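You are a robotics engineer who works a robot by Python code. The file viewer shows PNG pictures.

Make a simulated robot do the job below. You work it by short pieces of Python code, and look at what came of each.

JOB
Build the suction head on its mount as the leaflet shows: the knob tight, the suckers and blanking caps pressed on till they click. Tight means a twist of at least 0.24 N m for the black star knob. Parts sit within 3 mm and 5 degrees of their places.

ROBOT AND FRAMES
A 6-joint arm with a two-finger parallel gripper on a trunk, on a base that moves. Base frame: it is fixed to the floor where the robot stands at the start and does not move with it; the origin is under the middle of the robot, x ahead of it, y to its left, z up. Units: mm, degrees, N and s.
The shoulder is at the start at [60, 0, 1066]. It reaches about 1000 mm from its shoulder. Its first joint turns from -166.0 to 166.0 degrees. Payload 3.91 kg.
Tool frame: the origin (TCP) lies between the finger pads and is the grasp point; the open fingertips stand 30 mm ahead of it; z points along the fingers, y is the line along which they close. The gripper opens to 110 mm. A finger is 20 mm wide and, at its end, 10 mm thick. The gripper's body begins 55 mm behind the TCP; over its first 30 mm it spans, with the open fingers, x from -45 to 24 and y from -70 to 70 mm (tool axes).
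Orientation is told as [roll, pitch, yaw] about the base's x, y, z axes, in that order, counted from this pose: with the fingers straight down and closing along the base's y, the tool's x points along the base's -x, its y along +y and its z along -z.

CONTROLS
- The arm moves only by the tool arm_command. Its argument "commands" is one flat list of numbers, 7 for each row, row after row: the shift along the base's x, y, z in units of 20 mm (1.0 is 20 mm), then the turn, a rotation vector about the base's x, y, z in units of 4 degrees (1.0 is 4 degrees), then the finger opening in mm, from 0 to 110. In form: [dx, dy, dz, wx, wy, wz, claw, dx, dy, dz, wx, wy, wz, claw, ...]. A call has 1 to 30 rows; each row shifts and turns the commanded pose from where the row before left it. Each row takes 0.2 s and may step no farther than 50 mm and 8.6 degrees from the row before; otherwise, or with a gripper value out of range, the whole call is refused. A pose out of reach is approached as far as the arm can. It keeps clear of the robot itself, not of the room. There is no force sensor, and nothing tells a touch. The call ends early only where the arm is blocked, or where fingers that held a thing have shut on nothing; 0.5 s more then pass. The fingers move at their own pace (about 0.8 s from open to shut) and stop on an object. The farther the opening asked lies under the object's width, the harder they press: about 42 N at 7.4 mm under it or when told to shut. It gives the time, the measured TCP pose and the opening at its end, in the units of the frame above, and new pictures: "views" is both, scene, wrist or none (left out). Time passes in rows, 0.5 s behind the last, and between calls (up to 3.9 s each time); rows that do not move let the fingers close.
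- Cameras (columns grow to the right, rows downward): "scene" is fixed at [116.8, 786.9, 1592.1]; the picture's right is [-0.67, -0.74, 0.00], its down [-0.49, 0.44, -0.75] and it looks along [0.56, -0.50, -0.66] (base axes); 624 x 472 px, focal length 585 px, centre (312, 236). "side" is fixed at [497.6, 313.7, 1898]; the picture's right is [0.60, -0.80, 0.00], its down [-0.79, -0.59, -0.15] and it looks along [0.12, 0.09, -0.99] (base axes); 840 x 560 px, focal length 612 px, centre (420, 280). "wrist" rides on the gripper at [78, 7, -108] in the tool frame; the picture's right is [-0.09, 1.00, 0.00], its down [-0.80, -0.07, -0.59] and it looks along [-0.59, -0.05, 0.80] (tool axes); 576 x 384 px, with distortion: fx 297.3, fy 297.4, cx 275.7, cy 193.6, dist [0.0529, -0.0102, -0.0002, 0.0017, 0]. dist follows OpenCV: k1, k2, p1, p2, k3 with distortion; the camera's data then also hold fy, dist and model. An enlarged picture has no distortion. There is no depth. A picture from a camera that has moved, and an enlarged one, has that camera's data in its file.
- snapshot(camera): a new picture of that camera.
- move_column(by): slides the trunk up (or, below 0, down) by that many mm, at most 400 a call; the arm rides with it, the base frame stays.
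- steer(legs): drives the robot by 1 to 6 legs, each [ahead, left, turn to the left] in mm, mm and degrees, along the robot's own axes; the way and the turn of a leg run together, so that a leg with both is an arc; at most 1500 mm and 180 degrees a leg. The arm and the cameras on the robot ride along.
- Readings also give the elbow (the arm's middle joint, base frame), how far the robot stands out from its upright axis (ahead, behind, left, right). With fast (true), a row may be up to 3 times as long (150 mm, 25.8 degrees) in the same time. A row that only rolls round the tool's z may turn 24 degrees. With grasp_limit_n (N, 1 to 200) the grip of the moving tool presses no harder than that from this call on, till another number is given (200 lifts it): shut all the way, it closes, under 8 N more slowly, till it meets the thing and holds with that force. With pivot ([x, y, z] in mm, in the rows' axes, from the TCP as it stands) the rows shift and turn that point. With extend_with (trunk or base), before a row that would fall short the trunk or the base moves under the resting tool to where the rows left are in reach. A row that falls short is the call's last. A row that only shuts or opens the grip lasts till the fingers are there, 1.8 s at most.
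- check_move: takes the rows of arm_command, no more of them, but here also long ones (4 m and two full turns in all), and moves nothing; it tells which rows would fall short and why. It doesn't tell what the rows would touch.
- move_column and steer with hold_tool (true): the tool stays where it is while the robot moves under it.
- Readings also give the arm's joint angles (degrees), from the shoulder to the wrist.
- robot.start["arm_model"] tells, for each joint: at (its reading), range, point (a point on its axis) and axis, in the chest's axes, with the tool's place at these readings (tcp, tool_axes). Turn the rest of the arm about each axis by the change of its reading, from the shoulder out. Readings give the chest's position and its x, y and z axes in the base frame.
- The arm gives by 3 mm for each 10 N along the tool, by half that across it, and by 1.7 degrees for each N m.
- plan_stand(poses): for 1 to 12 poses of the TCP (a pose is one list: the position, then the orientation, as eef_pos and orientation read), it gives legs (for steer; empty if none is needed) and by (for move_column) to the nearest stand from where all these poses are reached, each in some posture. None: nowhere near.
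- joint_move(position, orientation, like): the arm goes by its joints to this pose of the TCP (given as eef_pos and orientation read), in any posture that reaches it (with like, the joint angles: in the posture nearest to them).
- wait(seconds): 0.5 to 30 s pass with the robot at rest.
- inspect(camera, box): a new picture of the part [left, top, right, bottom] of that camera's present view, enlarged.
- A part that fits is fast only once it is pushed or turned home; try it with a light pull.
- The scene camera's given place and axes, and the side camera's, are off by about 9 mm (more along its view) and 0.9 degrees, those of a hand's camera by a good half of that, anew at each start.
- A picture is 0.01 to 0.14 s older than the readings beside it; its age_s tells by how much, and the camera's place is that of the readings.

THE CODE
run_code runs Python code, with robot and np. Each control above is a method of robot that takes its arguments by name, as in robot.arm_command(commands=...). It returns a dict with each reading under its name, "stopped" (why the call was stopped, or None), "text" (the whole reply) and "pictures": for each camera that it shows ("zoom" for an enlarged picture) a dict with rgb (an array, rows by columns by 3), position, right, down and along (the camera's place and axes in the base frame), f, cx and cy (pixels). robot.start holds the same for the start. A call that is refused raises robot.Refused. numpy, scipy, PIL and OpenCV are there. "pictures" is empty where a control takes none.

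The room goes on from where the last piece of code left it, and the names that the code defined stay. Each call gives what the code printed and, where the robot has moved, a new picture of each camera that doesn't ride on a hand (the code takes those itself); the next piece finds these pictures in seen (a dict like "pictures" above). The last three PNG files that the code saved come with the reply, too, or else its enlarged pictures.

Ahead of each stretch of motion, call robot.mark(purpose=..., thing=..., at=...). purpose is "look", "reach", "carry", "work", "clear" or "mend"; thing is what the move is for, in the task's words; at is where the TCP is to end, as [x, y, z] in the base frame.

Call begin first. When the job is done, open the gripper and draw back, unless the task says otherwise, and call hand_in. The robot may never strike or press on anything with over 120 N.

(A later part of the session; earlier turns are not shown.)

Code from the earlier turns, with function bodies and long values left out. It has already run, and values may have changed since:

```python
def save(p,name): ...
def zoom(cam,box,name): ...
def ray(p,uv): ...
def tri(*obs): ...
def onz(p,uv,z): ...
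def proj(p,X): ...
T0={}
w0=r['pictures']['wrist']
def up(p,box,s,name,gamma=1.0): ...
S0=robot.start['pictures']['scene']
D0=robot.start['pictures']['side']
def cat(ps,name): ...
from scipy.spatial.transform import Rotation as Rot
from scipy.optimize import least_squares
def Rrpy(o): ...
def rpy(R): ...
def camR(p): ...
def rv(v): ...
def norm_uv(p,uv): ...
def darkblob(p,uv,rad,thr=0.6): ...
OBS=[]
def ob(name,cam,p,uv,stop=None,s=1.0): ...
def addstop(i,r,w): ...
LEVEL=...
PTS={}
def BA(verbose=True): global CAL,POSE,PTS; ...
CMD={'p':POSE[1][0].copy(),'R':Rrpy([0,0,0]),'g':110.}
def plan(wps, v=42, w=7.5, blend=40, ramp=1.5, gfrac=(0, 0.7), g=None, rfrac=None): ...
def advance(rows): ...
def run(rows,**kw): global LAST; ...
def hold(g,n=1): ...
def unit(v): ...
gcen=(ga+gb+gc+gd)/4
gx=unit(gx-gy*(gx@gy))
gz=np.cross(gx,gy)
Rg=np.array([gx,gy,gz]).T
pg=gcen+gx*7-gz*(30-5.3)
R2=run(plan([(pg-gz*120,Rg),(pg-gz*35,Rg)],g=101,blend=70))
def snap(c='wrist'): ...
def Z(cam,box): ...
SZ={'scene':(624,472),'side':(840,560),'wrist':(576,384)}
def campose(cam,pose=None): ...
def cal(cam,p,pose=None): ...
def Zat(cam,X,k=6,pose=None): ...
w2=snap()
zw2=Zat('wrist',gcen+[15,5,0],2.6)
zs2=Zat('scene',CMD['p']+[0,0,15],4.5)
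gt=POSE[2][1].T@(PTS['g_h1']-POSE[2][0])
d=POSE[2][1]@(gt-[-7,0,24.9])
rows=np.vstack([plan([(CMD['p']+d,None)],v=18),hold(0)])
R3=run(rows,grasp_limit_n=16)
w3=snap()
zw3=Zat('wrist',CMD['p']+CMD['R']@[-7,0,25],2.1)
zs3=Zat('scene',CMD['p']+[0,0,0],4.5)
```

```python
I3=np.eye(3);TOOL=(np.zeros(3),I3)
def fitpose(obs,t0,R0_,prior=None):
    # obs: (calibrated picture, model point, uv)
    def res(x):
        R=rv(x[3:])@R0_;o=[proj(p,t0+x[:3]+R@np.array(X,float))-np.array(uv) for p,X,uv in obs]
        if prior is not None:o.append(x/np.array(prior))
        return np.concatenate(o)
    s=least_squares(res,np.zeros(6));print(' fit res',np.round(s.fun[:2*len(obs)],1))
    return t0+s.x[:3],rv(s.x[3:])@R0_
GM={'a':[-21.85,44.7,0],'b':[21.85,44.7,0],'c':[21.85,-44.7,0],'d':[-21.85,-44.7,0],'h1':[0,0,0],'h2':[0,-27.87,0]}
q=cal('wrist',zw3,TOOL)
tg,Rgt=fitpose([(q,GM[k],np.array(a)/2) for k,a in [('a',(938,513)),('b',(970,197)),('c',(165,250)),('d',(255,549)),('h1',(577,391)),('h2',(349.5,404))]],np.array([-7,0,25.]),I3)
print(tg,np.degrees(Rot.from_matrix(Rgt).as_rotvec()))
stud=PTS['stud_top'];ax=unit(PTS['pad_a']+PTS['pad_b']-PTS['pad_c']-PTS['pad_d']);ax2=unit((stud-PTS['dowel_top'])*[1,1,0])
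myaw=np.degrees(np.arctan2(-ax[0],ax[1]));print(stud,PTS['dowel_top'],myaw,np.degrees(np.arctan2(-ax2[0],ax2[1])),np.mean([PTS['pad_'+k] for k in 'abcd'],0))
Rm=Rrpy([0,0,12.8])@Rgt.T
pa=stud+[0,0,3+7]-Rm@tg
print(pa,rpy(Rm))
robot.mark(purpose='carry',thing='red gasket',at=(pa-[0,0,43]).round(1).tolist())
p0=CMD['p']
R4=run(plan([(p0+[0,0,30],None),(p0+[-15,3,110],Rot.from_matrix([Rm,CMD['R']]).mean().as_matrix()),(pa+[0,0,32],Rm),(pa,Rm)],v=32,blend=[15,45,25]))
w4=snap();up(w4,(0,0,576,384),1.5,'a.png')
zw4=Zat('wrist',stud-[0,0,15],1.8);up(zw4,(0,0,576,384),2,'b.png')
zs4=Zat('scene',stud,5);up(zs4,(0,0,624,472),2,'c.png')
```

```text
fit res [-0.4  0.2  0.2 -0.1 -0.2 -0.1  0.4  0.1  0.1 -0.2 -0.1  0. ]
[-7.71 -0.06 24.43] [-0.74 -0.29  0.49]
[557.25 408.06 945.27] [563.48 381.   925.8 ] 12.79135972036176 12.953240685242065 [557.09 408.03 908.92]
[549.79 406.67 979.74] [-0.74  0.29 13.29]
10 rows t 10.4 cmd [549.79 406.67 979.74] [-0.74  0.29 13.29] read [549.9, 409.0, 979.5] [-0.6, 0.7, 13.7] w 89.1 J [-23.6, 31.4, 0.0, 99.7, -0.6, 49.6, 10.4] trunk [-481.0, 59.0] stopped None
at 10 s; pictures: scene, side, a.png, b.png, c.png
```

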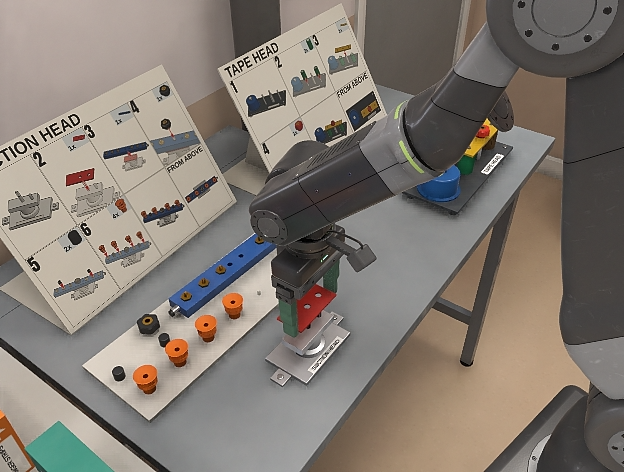

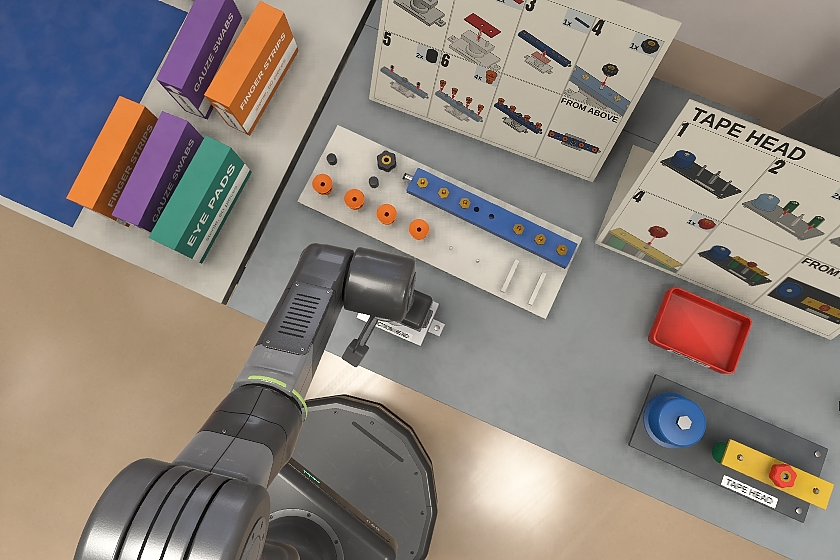

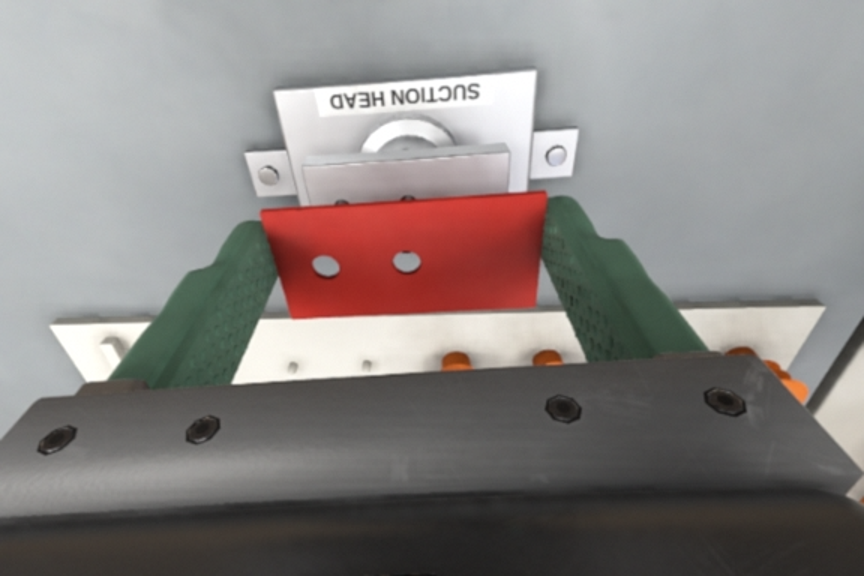

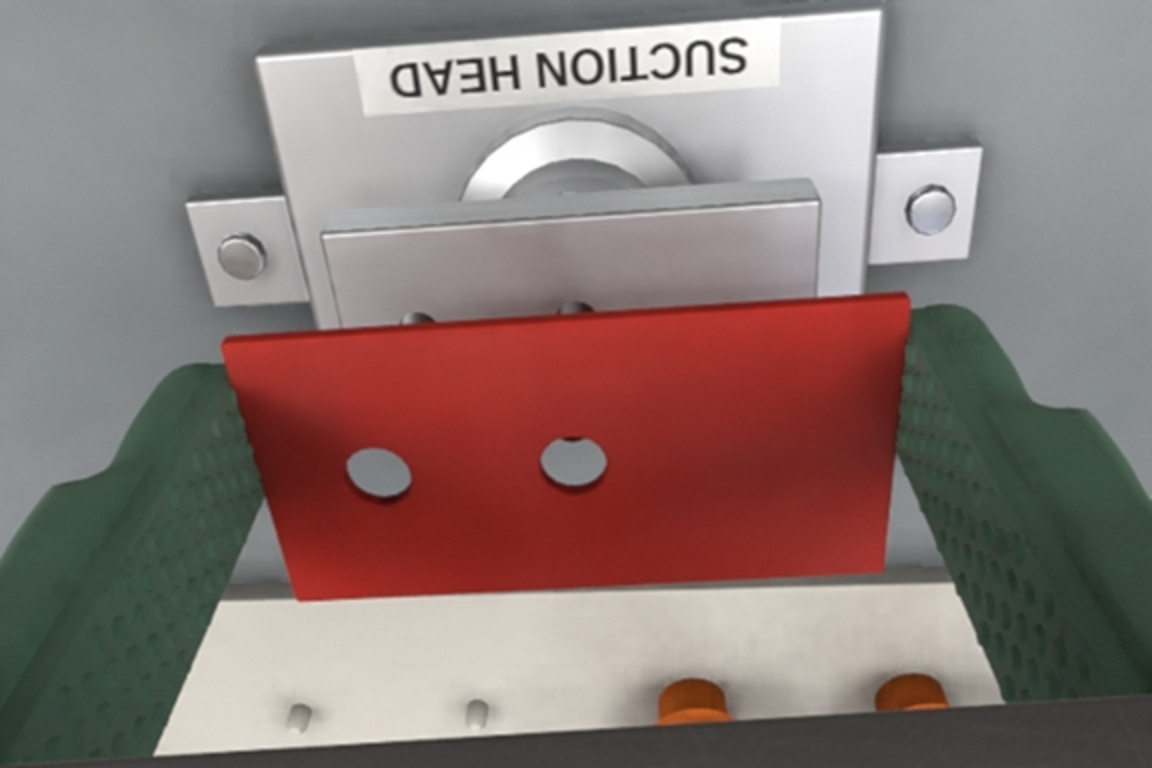

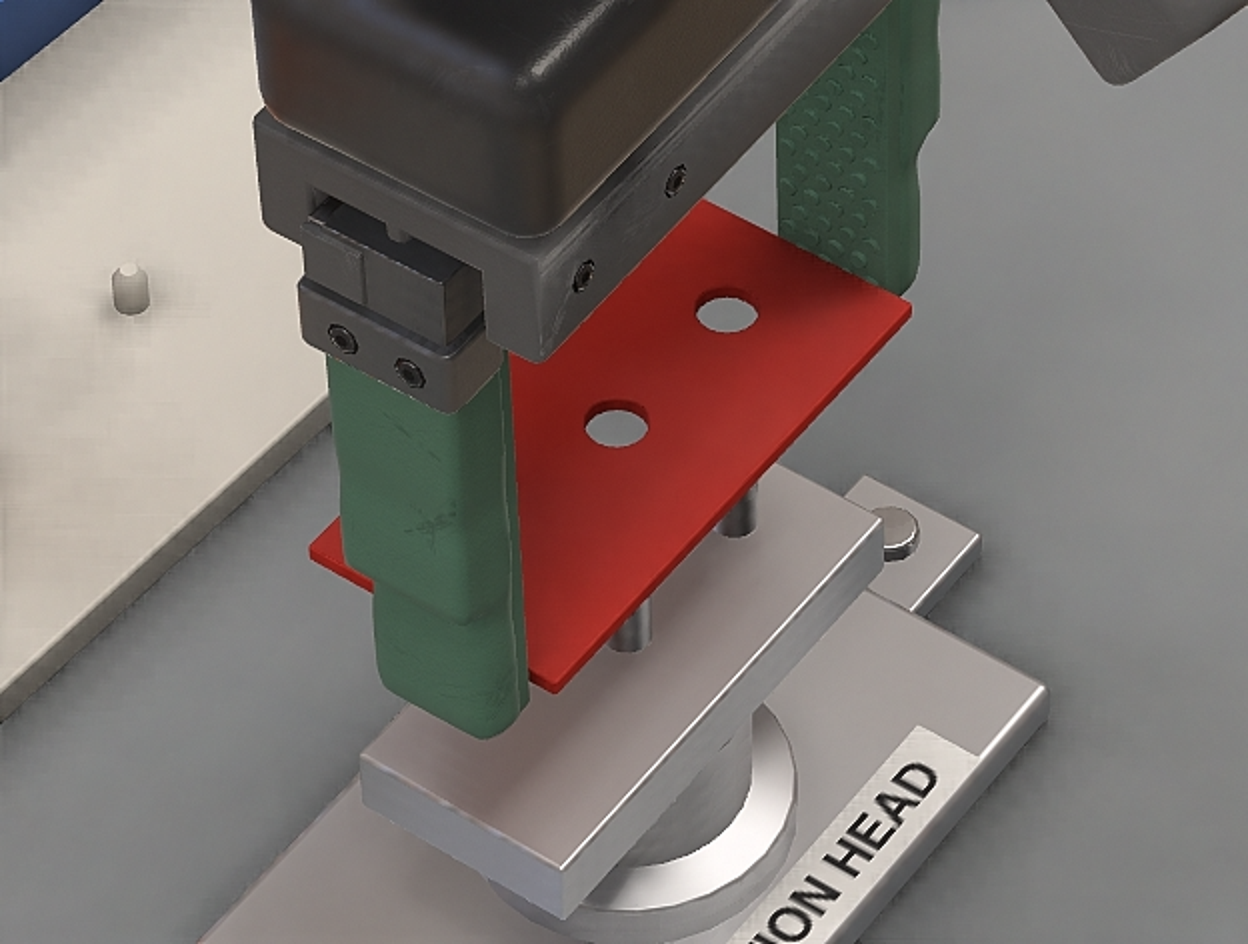

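```python
addstop(3,R3,w3);addstop(4,R4,w4)
for i,a in enumerate([(761.5,59),(712,118),(587,270.5),(532,337)]): ob(f'T_s{i+1}','scene',zs3,np.array(a)/2,3,.7)
for k,a,b in [('a',(938,513),(409,692)),('b',(970,197),(609,721)),('c',(165,250),(821,443)),('d',(255,549),(631,422)),('h1',(577,391),(620,565)),('h2',(349.5,404),(686,480.5))]:
    ob('g3'+k,'wrist',zw3,np.array(a)/2,3,.8);ob('g3'+k,'scene',zs3,np.array(b)/2,None,.8)
for k,a in [('T_s3',(675.5,181)),('T_s4',(583.5,276))]: ob(k,'scene',zs4,np.array(a)/2,4,.7)
for k,a,b in [('a',(884,572),(309,545)),('b',(911,301),(554,682)),('c',(222,347),(912,304)),('h1',(574,465),(616.5,423.5)),('h2',(379,476),(726.5,310))]:
    T0['g4'+k]=stud;ob('g4'+k,'wrist',zw4,np.array(a)/2,4,.8);ob('g4'+k,'scene',zs4,np.array(b)/2,None,.8)
for k,a,s in [('pad_b',(820,200),1),('pad_c',(321,234),1),('base_b',(882,11),1.5),('base_c',(257,58),1.5),('bolt1',(933,211),1.5),('bolt2',(240,257),1.5)]: ob(k,'wrist',zw4,np.array(a)/2,4,s)
BA(False)
print(POSE[4][0]-CMD['p'],rpy(POSE[4][1]))
for k in ['g4a','g4b','g4c','g4h1','g4h2','stud_top','dowel_top','pad_a','pad_b','pad_c','pad_d']: print(k,PTS[k])
q=cal('scene',zs4);zp=PTS['pad_a'][2]
print('stud foot',proj(q,[*PTS['stud_top'][:2],zp])*2,'dowel foot',proj(q,[*PTS['dowel_top'][:2],zp])*2)
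q=cal('wrist',zw4,POSE[4]);print(proj(q,PTS['stud_top'])*2,proj(q,[*PTS['stud_top'][:2],zp])*2,proj(q,[*PTS['dowel_top'][:2],zp])*2)
zw4b=Zat('wrist',stud-[0,14,10],5);up(zw4b,(0,0,576,384),2,'b.png')
```

```text
stop 3 [704.3, 367.2, 902.6] [703.84 366.73 903.25] [3.8, 13.6, 25.7] [ 3.62 13.64 25.7 ]
stop 4 [549.9, 409.0, 979.5] [550.06 407.43 980.35] [-0.6, 0.7, 13.7] [-0.59  0.68 13.49]
rms 0.38580345309746356 cal [-4.75 -0.97 -2.37 -0.06 -0.72  0.74  0.48 -0.56 -7.52  0.1   0.28 -0.17 -4.39  1.93  4.51 -0.14  0.39 -0.18] [-0.98  0.65  0.31]
 stop 0 [-0.32 -0.03 -0.2   0.02  0.04  0.03]
 stop 1 [ 0.55  0.67 -0.07  0.05 -0.01 -0.01]
 stop 2 [-0.44  0.3  -0.17 -0.03 -0.02  0.03]
 stop 3 [ 0.2  -0.53  0.48  0.03 -0.01  0.01]
 stop 4 [ 0.07 -0.37  0.07 -0.04  0.02 -0.05]
[0.26 1.17 0.26] [-0.63  0.72 13.55]
g4a [568.55 457.87 955.74]
g4b [526.3  448.02 955.52]
g4c [546.57 360.84 955.04]
g4h1 [557.61 409.29 954.93]
g4h2 [563.93 382.09 954.82]
stud_top [556.98 408.58 944.81]
dowel_top [563.22 381.5  925.31]
pad_a [565.73 453.16 908.41]
pad_b [529.44 444.93 908.42]
pad_c [547.92 363.9  908.42]
pad_d [584.12 372.28 908.42]
stud foot [626.86 633.57] dowel foot [732.89 520.25]
[571.41 424.92] [576.51 321.69] [420.33 331.8 ]
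at 10 s; pictures: b.png
```

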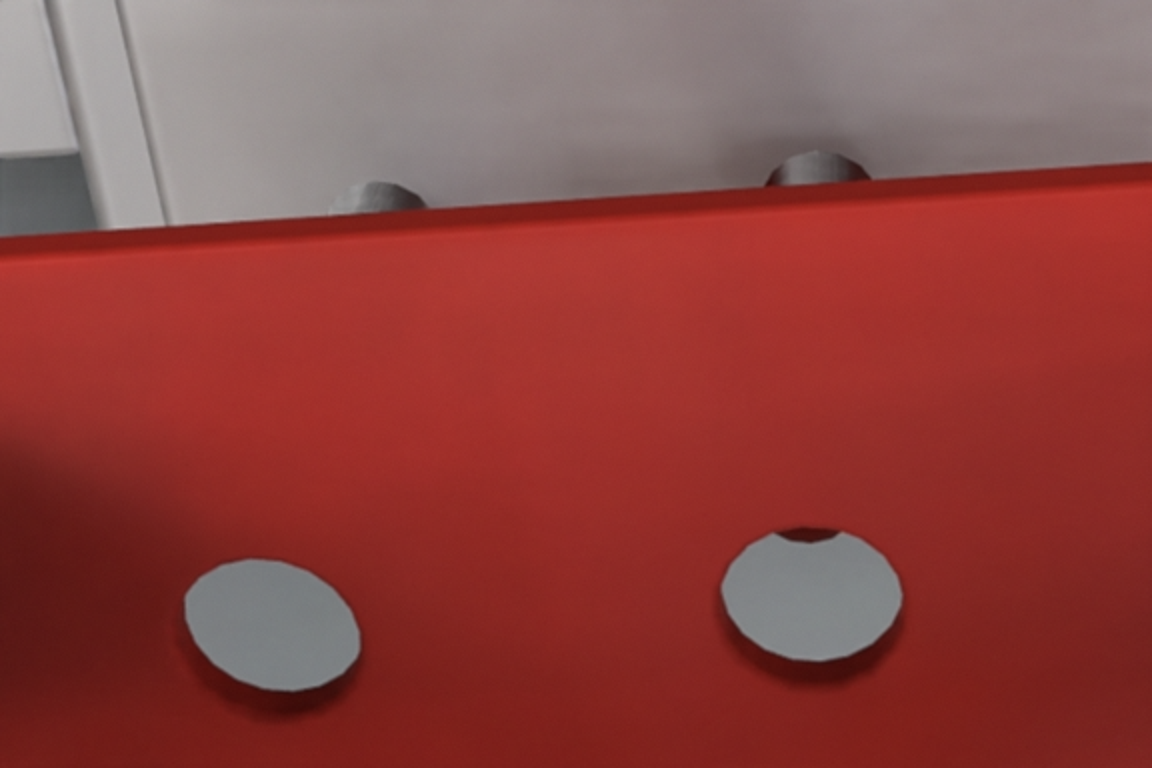

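```python
p0=CMD['p'];Rn=rv([-0.3,0,-0.2])@CMD['R']
c=np.array([-0.65,-0.65,0])-(Rn-CMD['R'])@tg
R5=run(plan([(p0+c+[0,0,-3],Rn),(p0+c+[0,0,-43.2],Rn)],v=8,blend=1))
w5=snap()
zw5=Zat('wrist',stud-[0,0,33],1.8);up(zw5,(0,0,576,384),2,'b.png')
zs5=Zat('scene',stud-[0,0,20],5);up(zs5,(0,0,624,472),2,'c.png')
```

```text
7 rows t 12.0 cmd [549.13 406.18 936.55] [-1.03  0.36 13.09] read [549.5, 407.0, 938.3] [-1.1, 0.5, 13.1] w 89.1 J [-23.7, 36.2, 0.0, 101.8, -1.4, 42.7, 11.7] trunk [-481.0, 59.0] stopped None
at 12 s; pictures: scene, side, b.png, c.png
```

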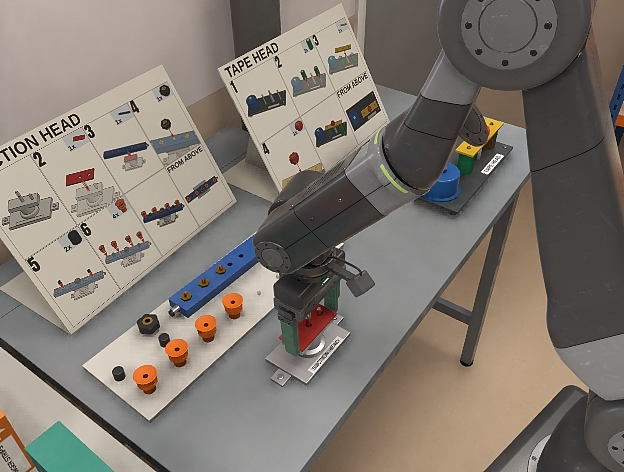

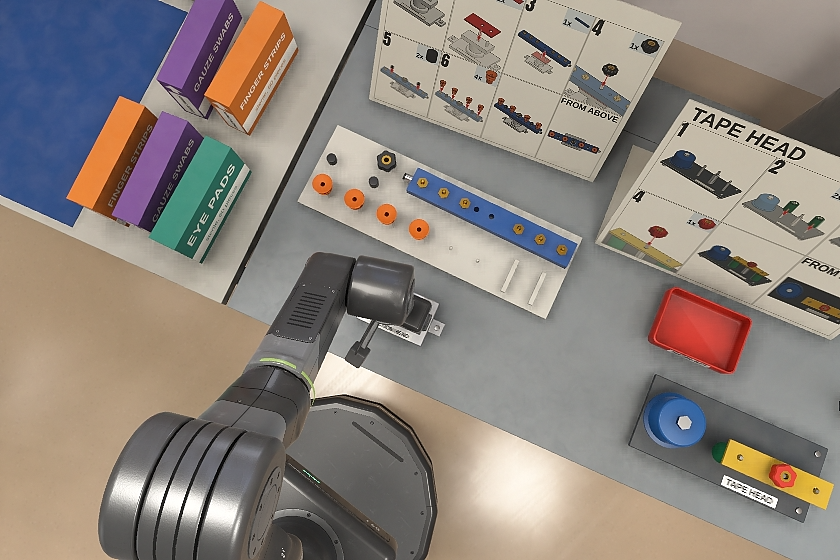

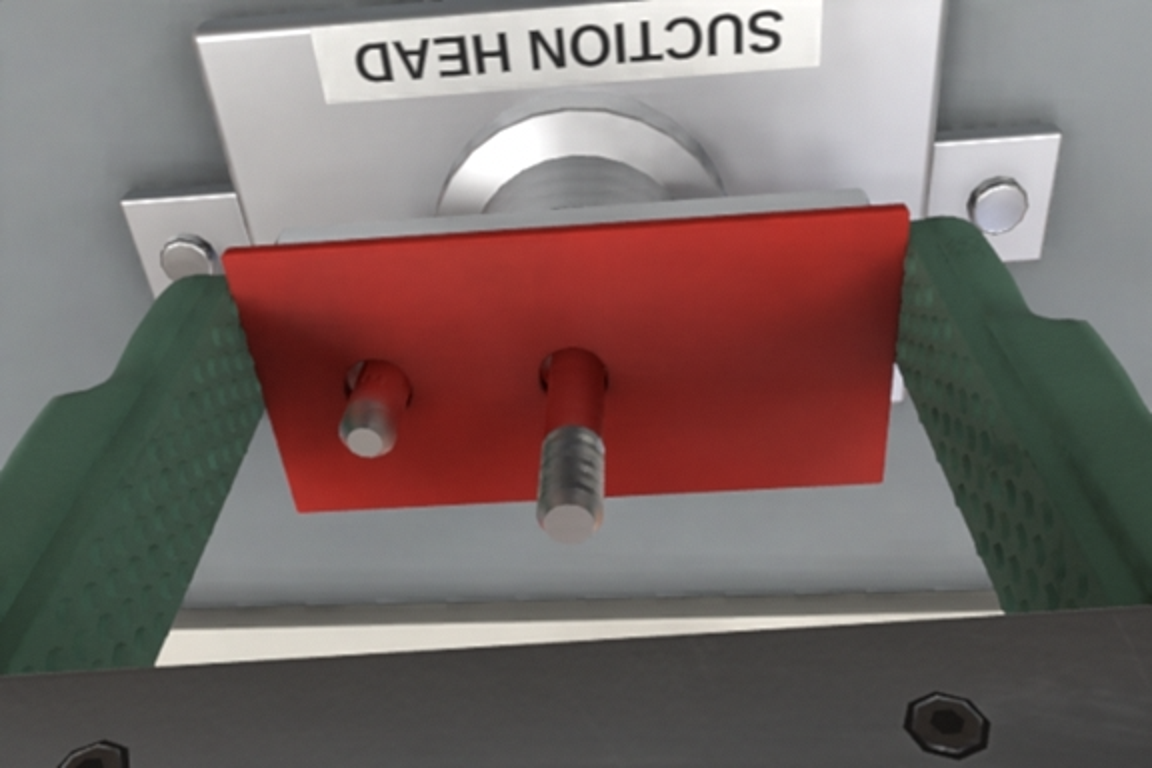

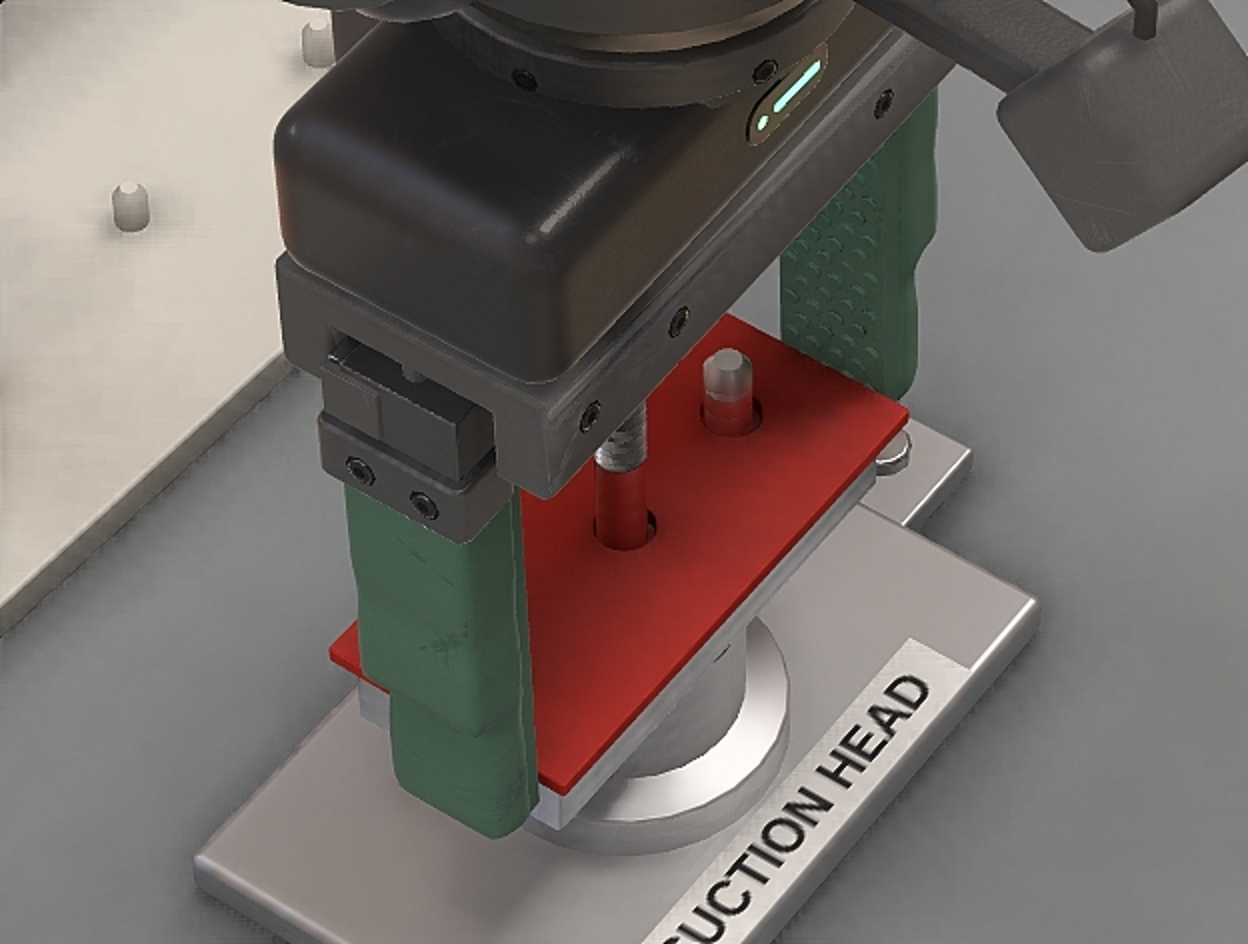

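```python
addstop(5,R5,w5)
for k,a in [('T_s2',(884,103)),('T_s3',(679,321)),('T_s4',(589.5,416))]: ob(k,'scene',zs5,np.array(a)/2,5,.7)
for k,a,b in [('a',(882,482),(329,651)),('b',(909,213),(568,786)),('c',(222,258),(910,409))]:
    T0['g5'+k]=stud;ob('g5'+k,'wrist',zw5,np.array(a)/2,5,.8);ob('g5'+k,'scene',zs5,np.array(b)/2,None,.8)
for k,a,s in [('stud_top',(569,524),.6),('dowel_top',(365.5,443),.6),('base_c',(195,37),1.5),('bolt1',(1000,209),1.5)]: ob(k,'wrist',zw5,np.array(a)/2,5,s)
BA(False);print(POSE[5][0]-CMD['p'],rpy(POSE[5][1]))
for k in ['g5a','g5b','g5c','stud_top','dowel_top','pad_a','bar_h1','bar_h2','bar_c2b']: print(k,PTS[k])
bax=unit(PTS['nip1']-PTS['nip6']);byaw=np.degrees(np.arctan2(bax[1],bax[0]));print(byaw)
Rb=Rrpy([0,0,byaw-180]);pb=PTS['bar_h1']+bax*1.5+[0,0,15.5]
p0=CMD['p'].copy()
rows=plan([(p0+[0,0,62],None),(pb+[0,0,100],Rb),(pb+[0,0,35],Rb)],w=8.3,blend=[25,50],g=62,gfrac=(.35,1))
rows[rows[:,6]==0,6]=101
print(robot.check_move(commands=rows.ravel().tolist())['text'])
robot.mark(purpose='clear',thing='red gasket',at=p0.round(1).tolist())
run(hold(101))
robot.mark(purpose='reach',thing='blue bar',at=pb.round(1).tolist())
R6=run(rows)
w6=snap();up(w6,(0,0,576,384),1.5,'a.png')
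zw6=Zat('wrist',PTS['bar_h2']+bax*10,1.8);up(zw6,(0,0,576,384),2,'b.png')
zs6=Zat('scene',stud-[0,0,30],6);up(zs6,(0,0,624,472),2,'c.png')
```

```text
stop 5 [549.5, 407.0, 938.3] [549.48 406.62 938.06] [-1.1, 0.5, 13.1] [-1.08  0.53 13.07]
rms 0.38829469159486885 cal [-4.91 -0.71 -2.52 -0.07 -0.75  0.74  0.64 -0.47 -7.54  0.1   0.28 -0.17 -4.34  1.95  4.51 -0.14  0.37 -0.18] [-0.47  0.71  0.26]
 stop 0 [-0.27 -0.   -0.23  0.02  0.02  0.03]
 stop 1 [ 0.61  0.65 -0.12  0.04 -0.02 -0.01]
 stop 2 [-0.36  0.24 -0.05 -0.02 -0.03  0.04]
 stop 3 [ 0.3  -0.59  0.6   0.04 -0.02  0.01]
 stop 4 [ 0.21 -0.41  0.12 -0.05 -0.   -0.04]
 stop 5 [-0.43  0.13 -0.2   0.01  0.08 -0.01]
[-0.07  0.76  1.44] [-1.06  0.59 13.07]
g5a [568.25 456.67 912.8 ]
g5b [525.41 446.81 913.42]
g5c [544.95 359.93 913.99]
stud_top [557.1  408.56 944.86]
dowel_top [563.34 381.38 925.68]
pad_a [565.85 453.09 908.56]
bar_h1 [777.47 376.05 884.67]
bar_h2 [772.54 403.63 884.67]
bar_c2b [729.6  519.67 866.89]
100.07779908290001
every row is in reach
1 rows t 13.0 cmd [549.13 406.18 936.55] [-1.03  0.36 13.09] read [549.3, 406.9, 937.8] [-1.1, 0.5, 13.1] w 101.4 J [-23.7, 36.2, 0.0, 101.8, -1.4, 42.7, 11.7] trunk [-481.0, 59.0] stopped None
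17 rows t 16.8 cmd [777.21 377.53 935.17] [  0.    -0.   -79.92] read [778.5, 377.0, 934.7] [-0.2, -0.1, -80.0] w 62.2 J [-12.7, 57.2, 0.0, 58.4, -0.1, 64.5, 92.6] trunk [-481.0, 59.0] stopped None
at 17 s; pictures: scene, side, a.png, b.png, c.png
```

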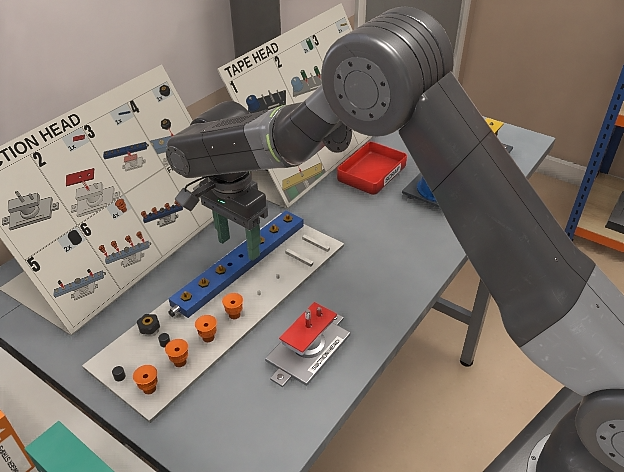

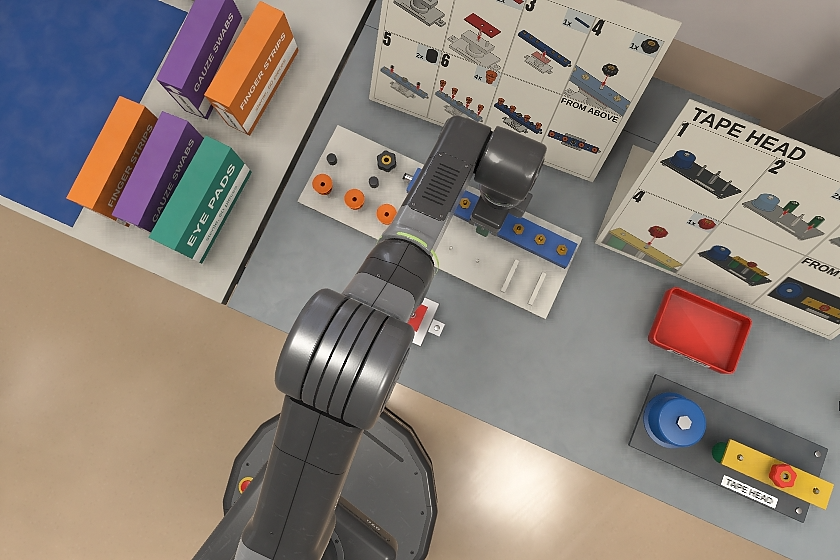

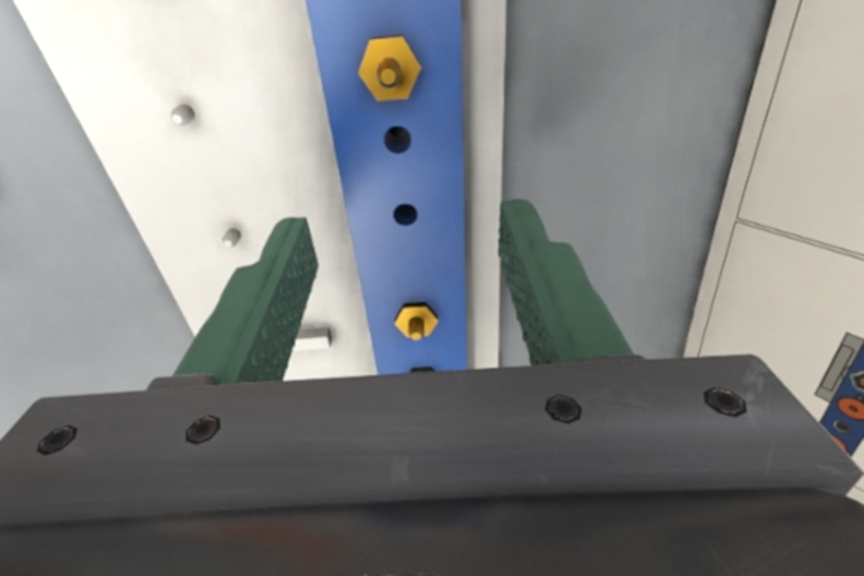

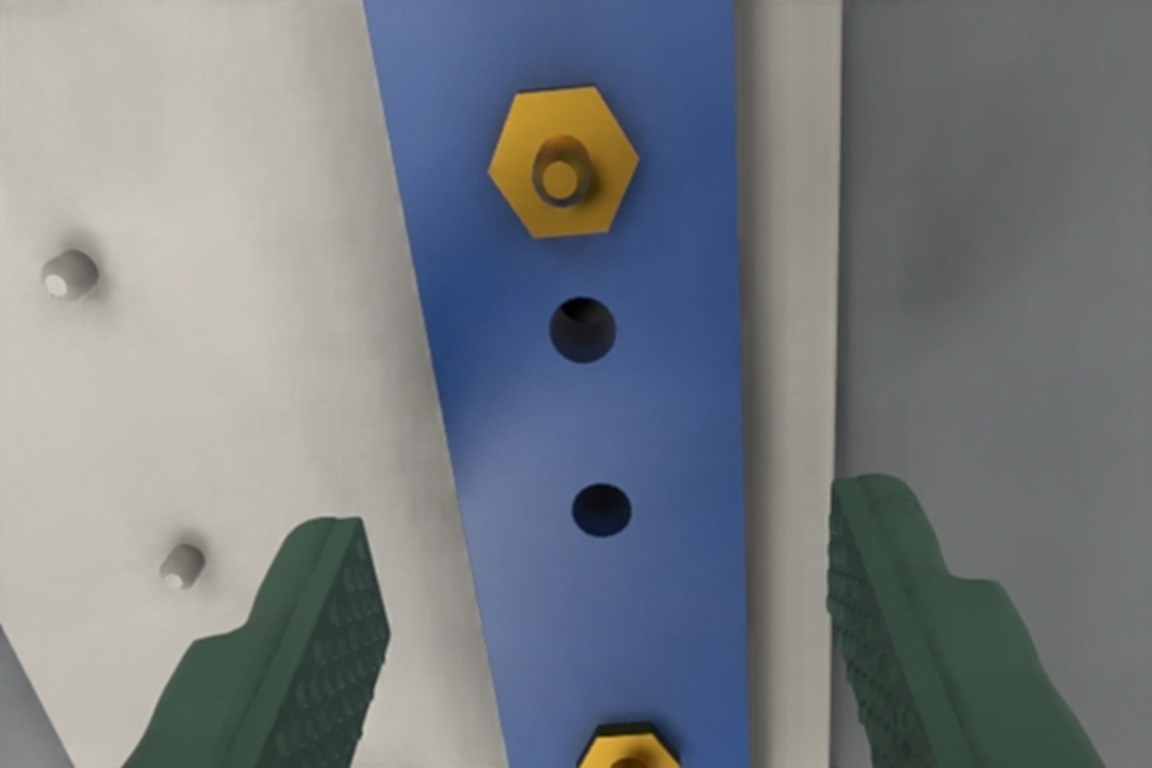

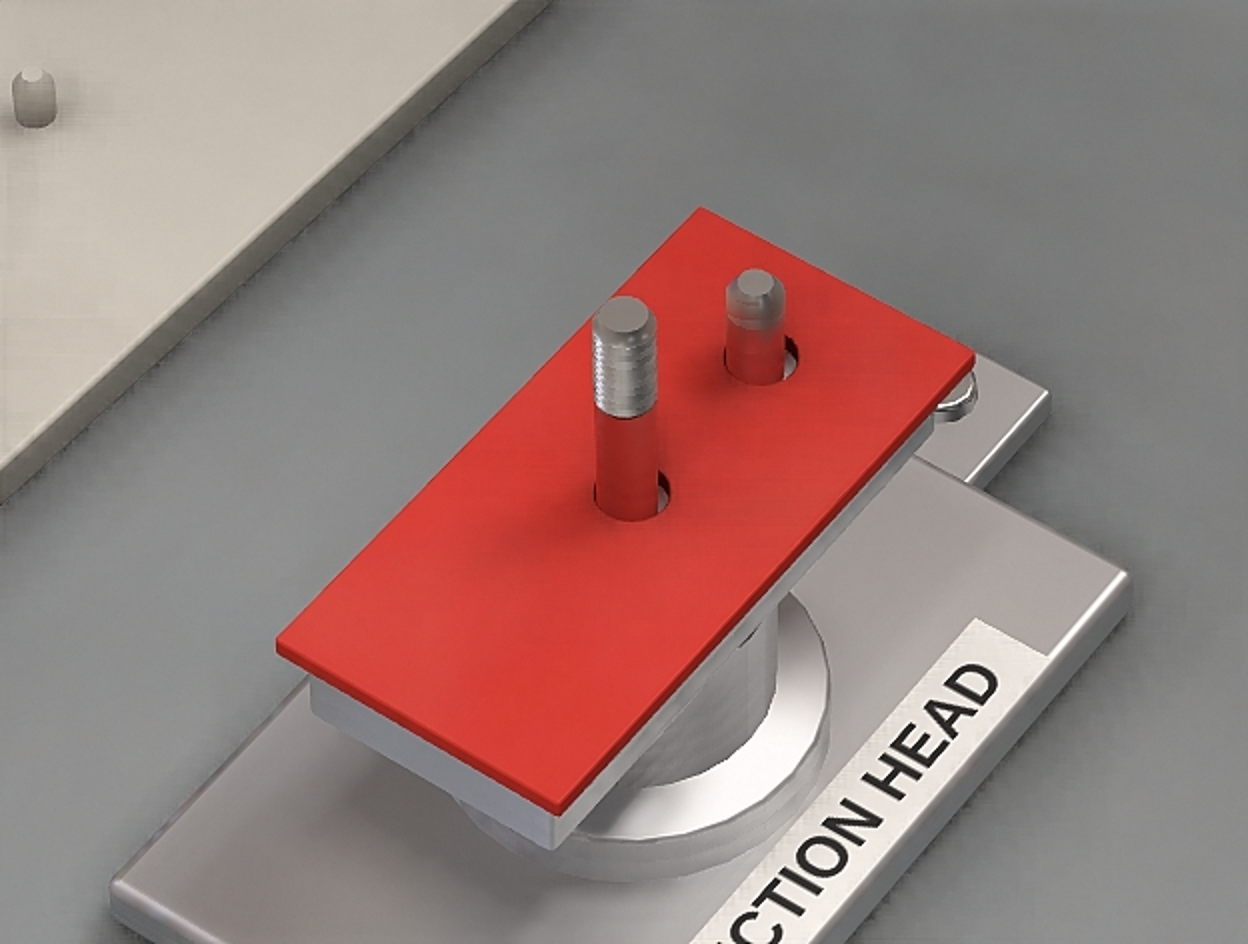

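```python
addstop(6,R6,w6)
for k,a in [('nip3',(560,180.5)),('bar_h2',(583,330)),('bar_h1',(602,510.5))]: ob(k,'wrist',zw6,np.array(a)/2,6,.6)
ob('nip4','wrist',w6,np.array((416.5,335.5))/1.5,6,.7)
ob('stud_top','scene',zs6,np.array((625,314.5))/2,None,.5);ob('dowel_top','scene',zs6,np.array((755.5,282.5))/2,None,.5)
BA(False);print(POSE[6][0]-CMD['p'],rpy(POSE[6][1]))
for k in ['bar_h1','bar_h2']: print(k,PTS[k],POSE[6][1].T@(PTS[k]-POSE[6][0]))
d=PTS['bar_h1']+bax*1.5+[0,0,15.5]-POSE[6][0];print(d)
R7=run(np.vstack([plan([(CMD['p']+d,None)],v=18),hold(0)]),grasp_limit_n=200)
w7=snap()
zw7=Zat('wrist',PTS['bar_h2']-bax*5,1.6);up(zw7,(0,0,576,384),2,'b.png')
zs7=Zat('scene',PTS['bar_h1']+[0,0,20],5);up(zs7,(0,0,624,472),2,'c.png')
```

```text
stop 6 [778.5, 377.0, 934.7] [776.19 377.07 935.63] [-0.2, -0.1, -80.0] [ -0.19  -0.05 -79.9 ]
rms 0.385276693359304 cal [-4.69 -0.57 -2.75 -0.09 -0.76  0.7   0.39 -0.54 -7.63  0.09  0.27 -0.19 -4.27  1.96  4.47 -0.14  0.37 -0.17] [-0.22  0.81  0.08]
 stop 0 [-0.35  0.01 -0.24  0.02  0.02  0.02]
 stop 1 [ 0.63  0.56 -0.16  0.04 -0.02 -0.02]
 stop 2 [-0.43  0.03  0.09 -0.02 -0.03  0.03]
 stop 3 [ 0.27 -0.83  0.73  0.04 -0.02  0.01]
 stop 4 [ 0.29 -0.56  0.2  -0.05 -0.   -0.04]
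 stop 5 [-0.31 -0.07 -0.13  0.01  0.08 -0.01]
 stop 6 [-0.04  0.88 -0.34  0.01 -0.    0.  ]
[ 0.09  0.39 -0.35] [ -0.19  -0.07 -79.94]
bar_h1 [777.22 375.73 885.07] [-2.09 -0.3  49.75]
bar_h2 [772.32 403.3  885.07] [25.92 -0.31 49.72]
[ -0.35  -0.72 -34.25]
5 rows t 19.0 cmd [776.86 376.81 900.93] [  0.    -0.   -79.92] read [776.1, 377.0, 902.0] [-0.1, -0.1, -79.8] w 43.9 J [-12.7, 59.8, 0.0, 59.2, -0.1, 61.1, 92.6] trunk [-481.0, 59.0] stopped None
at 19 s; pictures: scene, side, b.png, c.png
```

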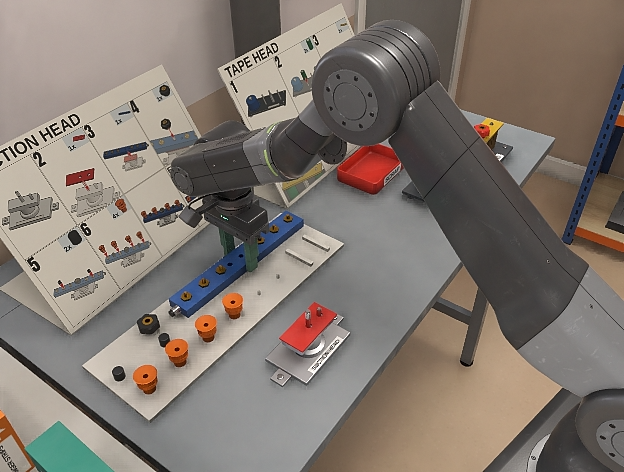

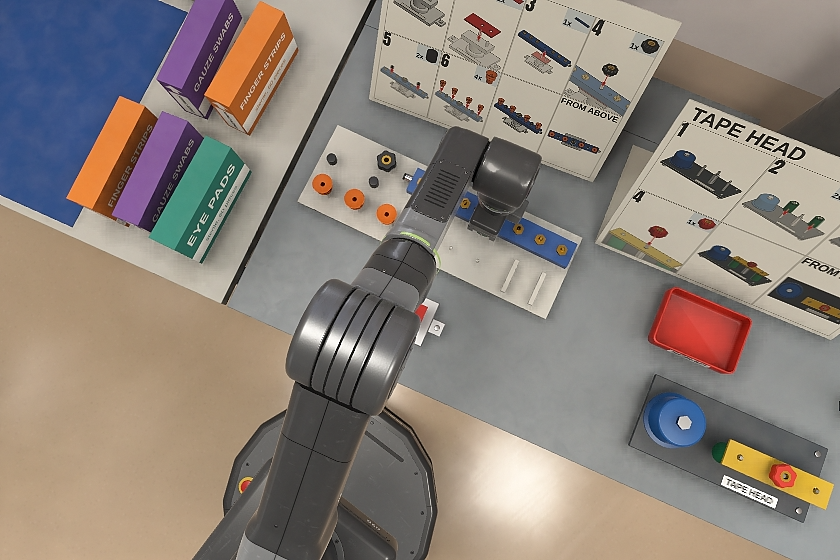

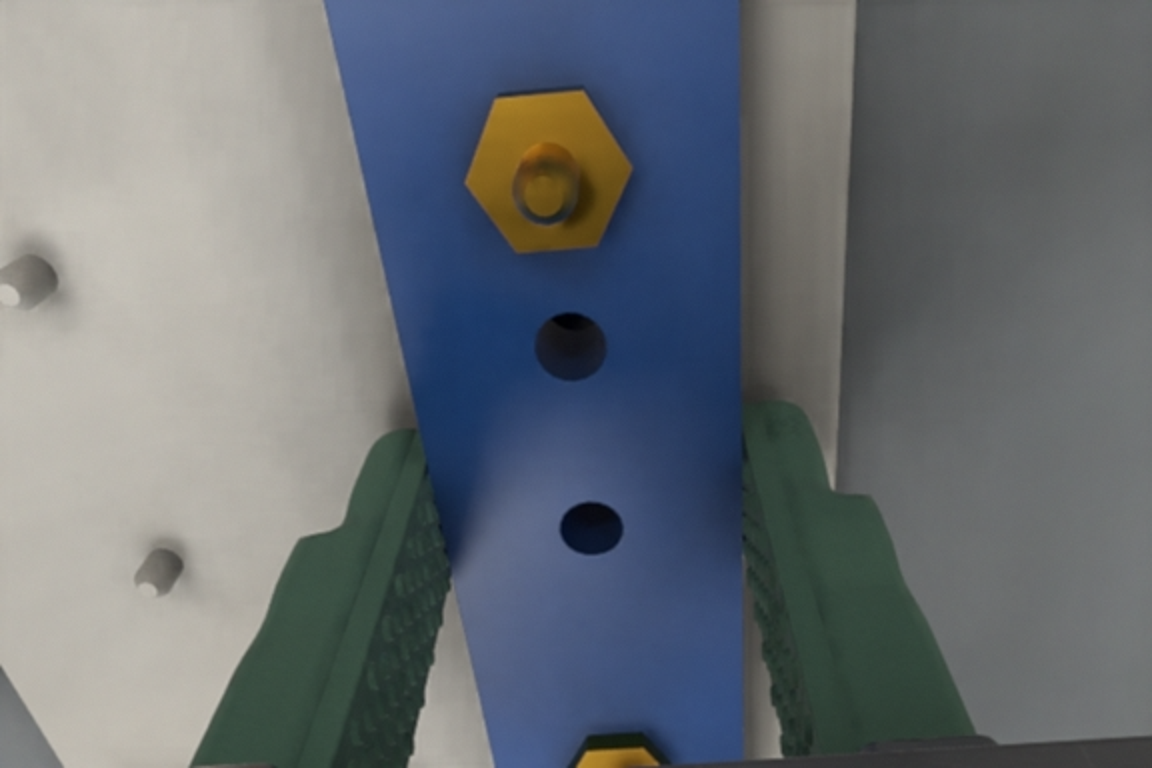

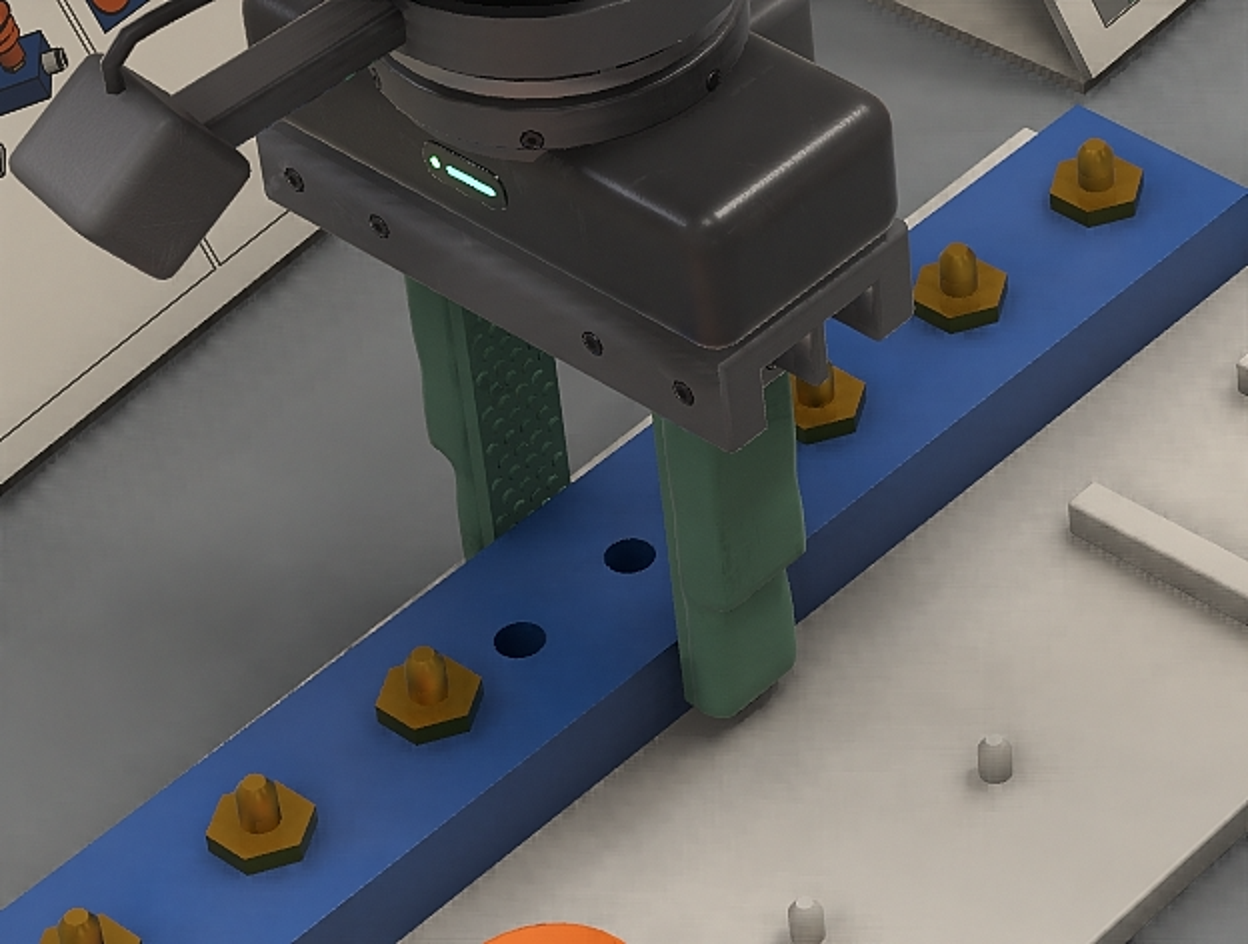

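```python
addstop(7,R7,w7)
for i,a in enumerate([(683,392),(592,343),(378.5,226),(293.5,180)]): ob(f'T_s{i+1}','scene',zs7,np.array(a)/2,7,.7)
for k,a,b in [('n3',(545.5,196),(426,654)),('h2',(571,346.5),(520,639.5)),('h1',(591.5,528.5),(629.5,555.5))]:
    T0['b7'+k]=PTS['bar_h1'];ob('b7'+k,'wrist',zw7,np.array(a)/2,7,.6);ob('b7'+k,'scene',zs7,np.array(b)/2,None,.6)
LEVEL[3]+=['b7h1','b7h2']
BA(False);print(POSE[7][0]-CMD['p'],rpy(POSE[7][1]))
for k in ['b7h1','b7h2','b7n3','bar_h1','bar_h2','nip3']: print(k,PTS[k],POSE[7][1].T@(PTS[k]-POSE[7][0]))
tb=POSE[7][1].T@(PTS['b7h1']-POSE[7][0])
stud=PTS['stud_top'];ax2=unit((stud-PTS['dowel_top'])*[1,1,0]);myaw=np.degrees(np.arctan2(-ax2[0],ax2[1]));print(stud,myaw)
y0=byaw-180;y1=12.85+90
Rm=Rrpy([0,0,y1]);pa=stud+[0,0,18+8]-Rm@tb
p0=CMD['p'].copy();zt=pa[2]+18
def lerp(a,b,t):return a+(b-a)*t
def withz(p,z):return np.array([p[0],p[1],z])
wps=[(p0+[0,0,55],None),(withz(lerp(p0,pa,.25),zt),Rrpy([0,0,lerp(y0,y1,.15)])),(withz(lerp(p0,pa,.65),zt),Rrpy([0,0,lerp(y0,y1,.55)])),(withz(pa,zt-3),Rm),(pa,Rm)]
rows=plan(wps,v=35,w=8.5,blend=[25,25,30,10],ramp=1.3);print(len(rows),np.linalg.norm(rows[:,3:6],axis=1).max()*4)
pp,RR=CMD['p'].copy(),CMD['R'].copy()
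for r_ in rows:
    pp=pp+r_[:3]*20;RR=rv(r_[3:6]*4)@RR;print(pp,round(rpy(RR)[2]),pp+RR@[-152,0,34],pp+RR@[165,0,34])
print(robot.check_move(commands=rows.ravel().tolist())['text'])
print('leaflet',tri((cal('scene',S0),(163,65)),(cal('side',D0),(682,22))),tri((cal('scene',S0),(235,203)),(cal('side',D0),(593,181))))
```

```text
stop 7 [776.1, 377.0, 902.0] [777.94 376.86 902.25] [-0.1, -0.1, -79.8] [ -0.15  -0.1  -79.93]
rms 0.38898732731356855 cal [-5.79 -1.33 -3.27 -0.05 -0.86  0.72 -1.09 -1.29 -7.96  0.13  0.18 -0.18 -4.04  1.86  4.57 -0.15  0.28 -0.18] [-0.19  0.84  0.15]
 stop 0 [-0.57  0.01 -0.59  0.03  0.02  0.01]
 stop 1 [ 0.32  0.36 -0.22  0.05 -0.03 -0.02]
 stop 2 [-0.36  0.04  0.38 -0.04 -0.03  0.03]
 stop 3 [ 0.43 -0.81  0.99  0.03 -0.01  0.01]
 stop 4 [ 0.35 -0.65  0.27 -0.06  0.01 -0.05]
 stop 5 [-0.17 -0.13 -0.05  0.01  0.1  -0.02]
 stop 6 [ 0.02  0.74 -0.15  0.01 -0.    0.  ]
 stop 7 [ 0.04  0.42 -0.43 -0.05  0.03  0.03]
[0.19 0.54 0.77] [ -0.16  -0.15 -79.84]
b7h1 [777.2  375.74 885.62] [-1.56 -0.1  16.08]
b7h2 [772.3  403.24 885.62] [26.37 -0.07 16.01]
b7n3 [768.52 424.57 898.05] [48.   -0.06  3.53]
bar_h1 [777.25 375.71 885.63] [-1.6  -0.06 16.07]
bar_h2 [772.35 403.25 885.63] [26.37 -0.01 16.  ]
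nip3 [768.47 424.74 898.64] [48.17 -0.08  2.94]
[557.01 408.2  945.35] 13.011046387021707
25 8.482107557886819
[776.86 376.81 914.36] -80 [803.46 227.16 880.36] [747.99 539.27 880.36]
[774.47 377.14 947.84] -80 [801.07 227.48 913.84] [745.6  539.59 913.84]
[763.33 378.65 967.6 ] -74 [805.68 232.67 933.61] [717.37 537.12 933.6 ]
[747.67 380.78 982.25] -65 [811.08 242.64 948.25] [678.83 530.73 948.25]
[729.3  383.27 996.97] -57 [812.4  256.   962.97] [639.1  521.43 962.97]
[ 714.42  385.3  1003.21] -48 [815.38 271.67 969.21] [604.82 508.64 969.21]
[ 705.76  386.47 1004.9 ] -40 [822.38 288.98 970.9 ] [579.17 492.3  970.9 ]
[ 696.62  387.71 1005.43] -31 [826.34 308.49 971.43] [555.8  473.71 971.43]
[ 686.43  389.1  1005.43] -23 [826.41 329.88 971.43] [534.47 453.39 971.43]
[ 676.23  390.48 1005.43] -14 [823.43 352.56 971.43] [516.45 431.66 971.43]
[ 666.04  391.87 1005.43] -6 [817.22 376.07 971.43] [501.94 409.02 971.43]
[ 656.38  393.18 1005.41] 3 [808.24 399.85 971.41] [491.54 385.94 971.41]
[ 646.87  394.47 1005.33] 11 [796.08 423.47 971.33] [484.9  363.   971.33]
[ 637.35  395.77 1005.2 ] 19 [780.65 446.45 971.2 ] [481.8  340.75 971.2 ]
[ 628.76  396.93 1005.02] 28 [763.02 468.2  971.02] [483.02 319.57 971.02]
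[ 620.3   398.08 1004.8 ] 36 [742.58 488.38 970.8 ] [487.57 300.07 970.8 ]
[ 611.85  399.23 1004.54] 45 [719.47 506.57 970.54] [495.03 282.71 970.54]
[ 603.46  400.37 1004.23] 53 [694.07 522.41 970.23] [505.1  267.89 970.23]
[ 595.53  401.45 1003.92] 62 [667.15 535.52 969.92] [517.79 255.91 969.92]
[ 587.61  402.53 1003.61] 70 [638.67 545.69 969.61] [532.18 247.11 969.61]
[ 579.68  403.6  1003.3 ] 79 [609.07 552.74 969.3 ] [547.78 241.72 969.3 ]
[ 571.75  404.68 1002.99] 87 [578.82 556.52 968.99] [564.09 239.86 968.99]
[ 565.84  405.48 1002.73] 96 [550.43 556.7  968.73] [582.57 241.33 968.73]
[ 559.32  406.37 1000.29] 103 [525.52 554.56 966.29] [596.02 245.5  966.29]
[557.26 406.65 987.43] 103 [523.45 554.84 953.43] [593.95 245.78 953.43]
every row is in reach
leaflet (array([1082.05,  310.31, 1123.9 ]), [1.88, 1.88]) (array([942.97, 272.73, 857.73]), [0.48, 0.48])
at 19 s; pictures: scene, side
```

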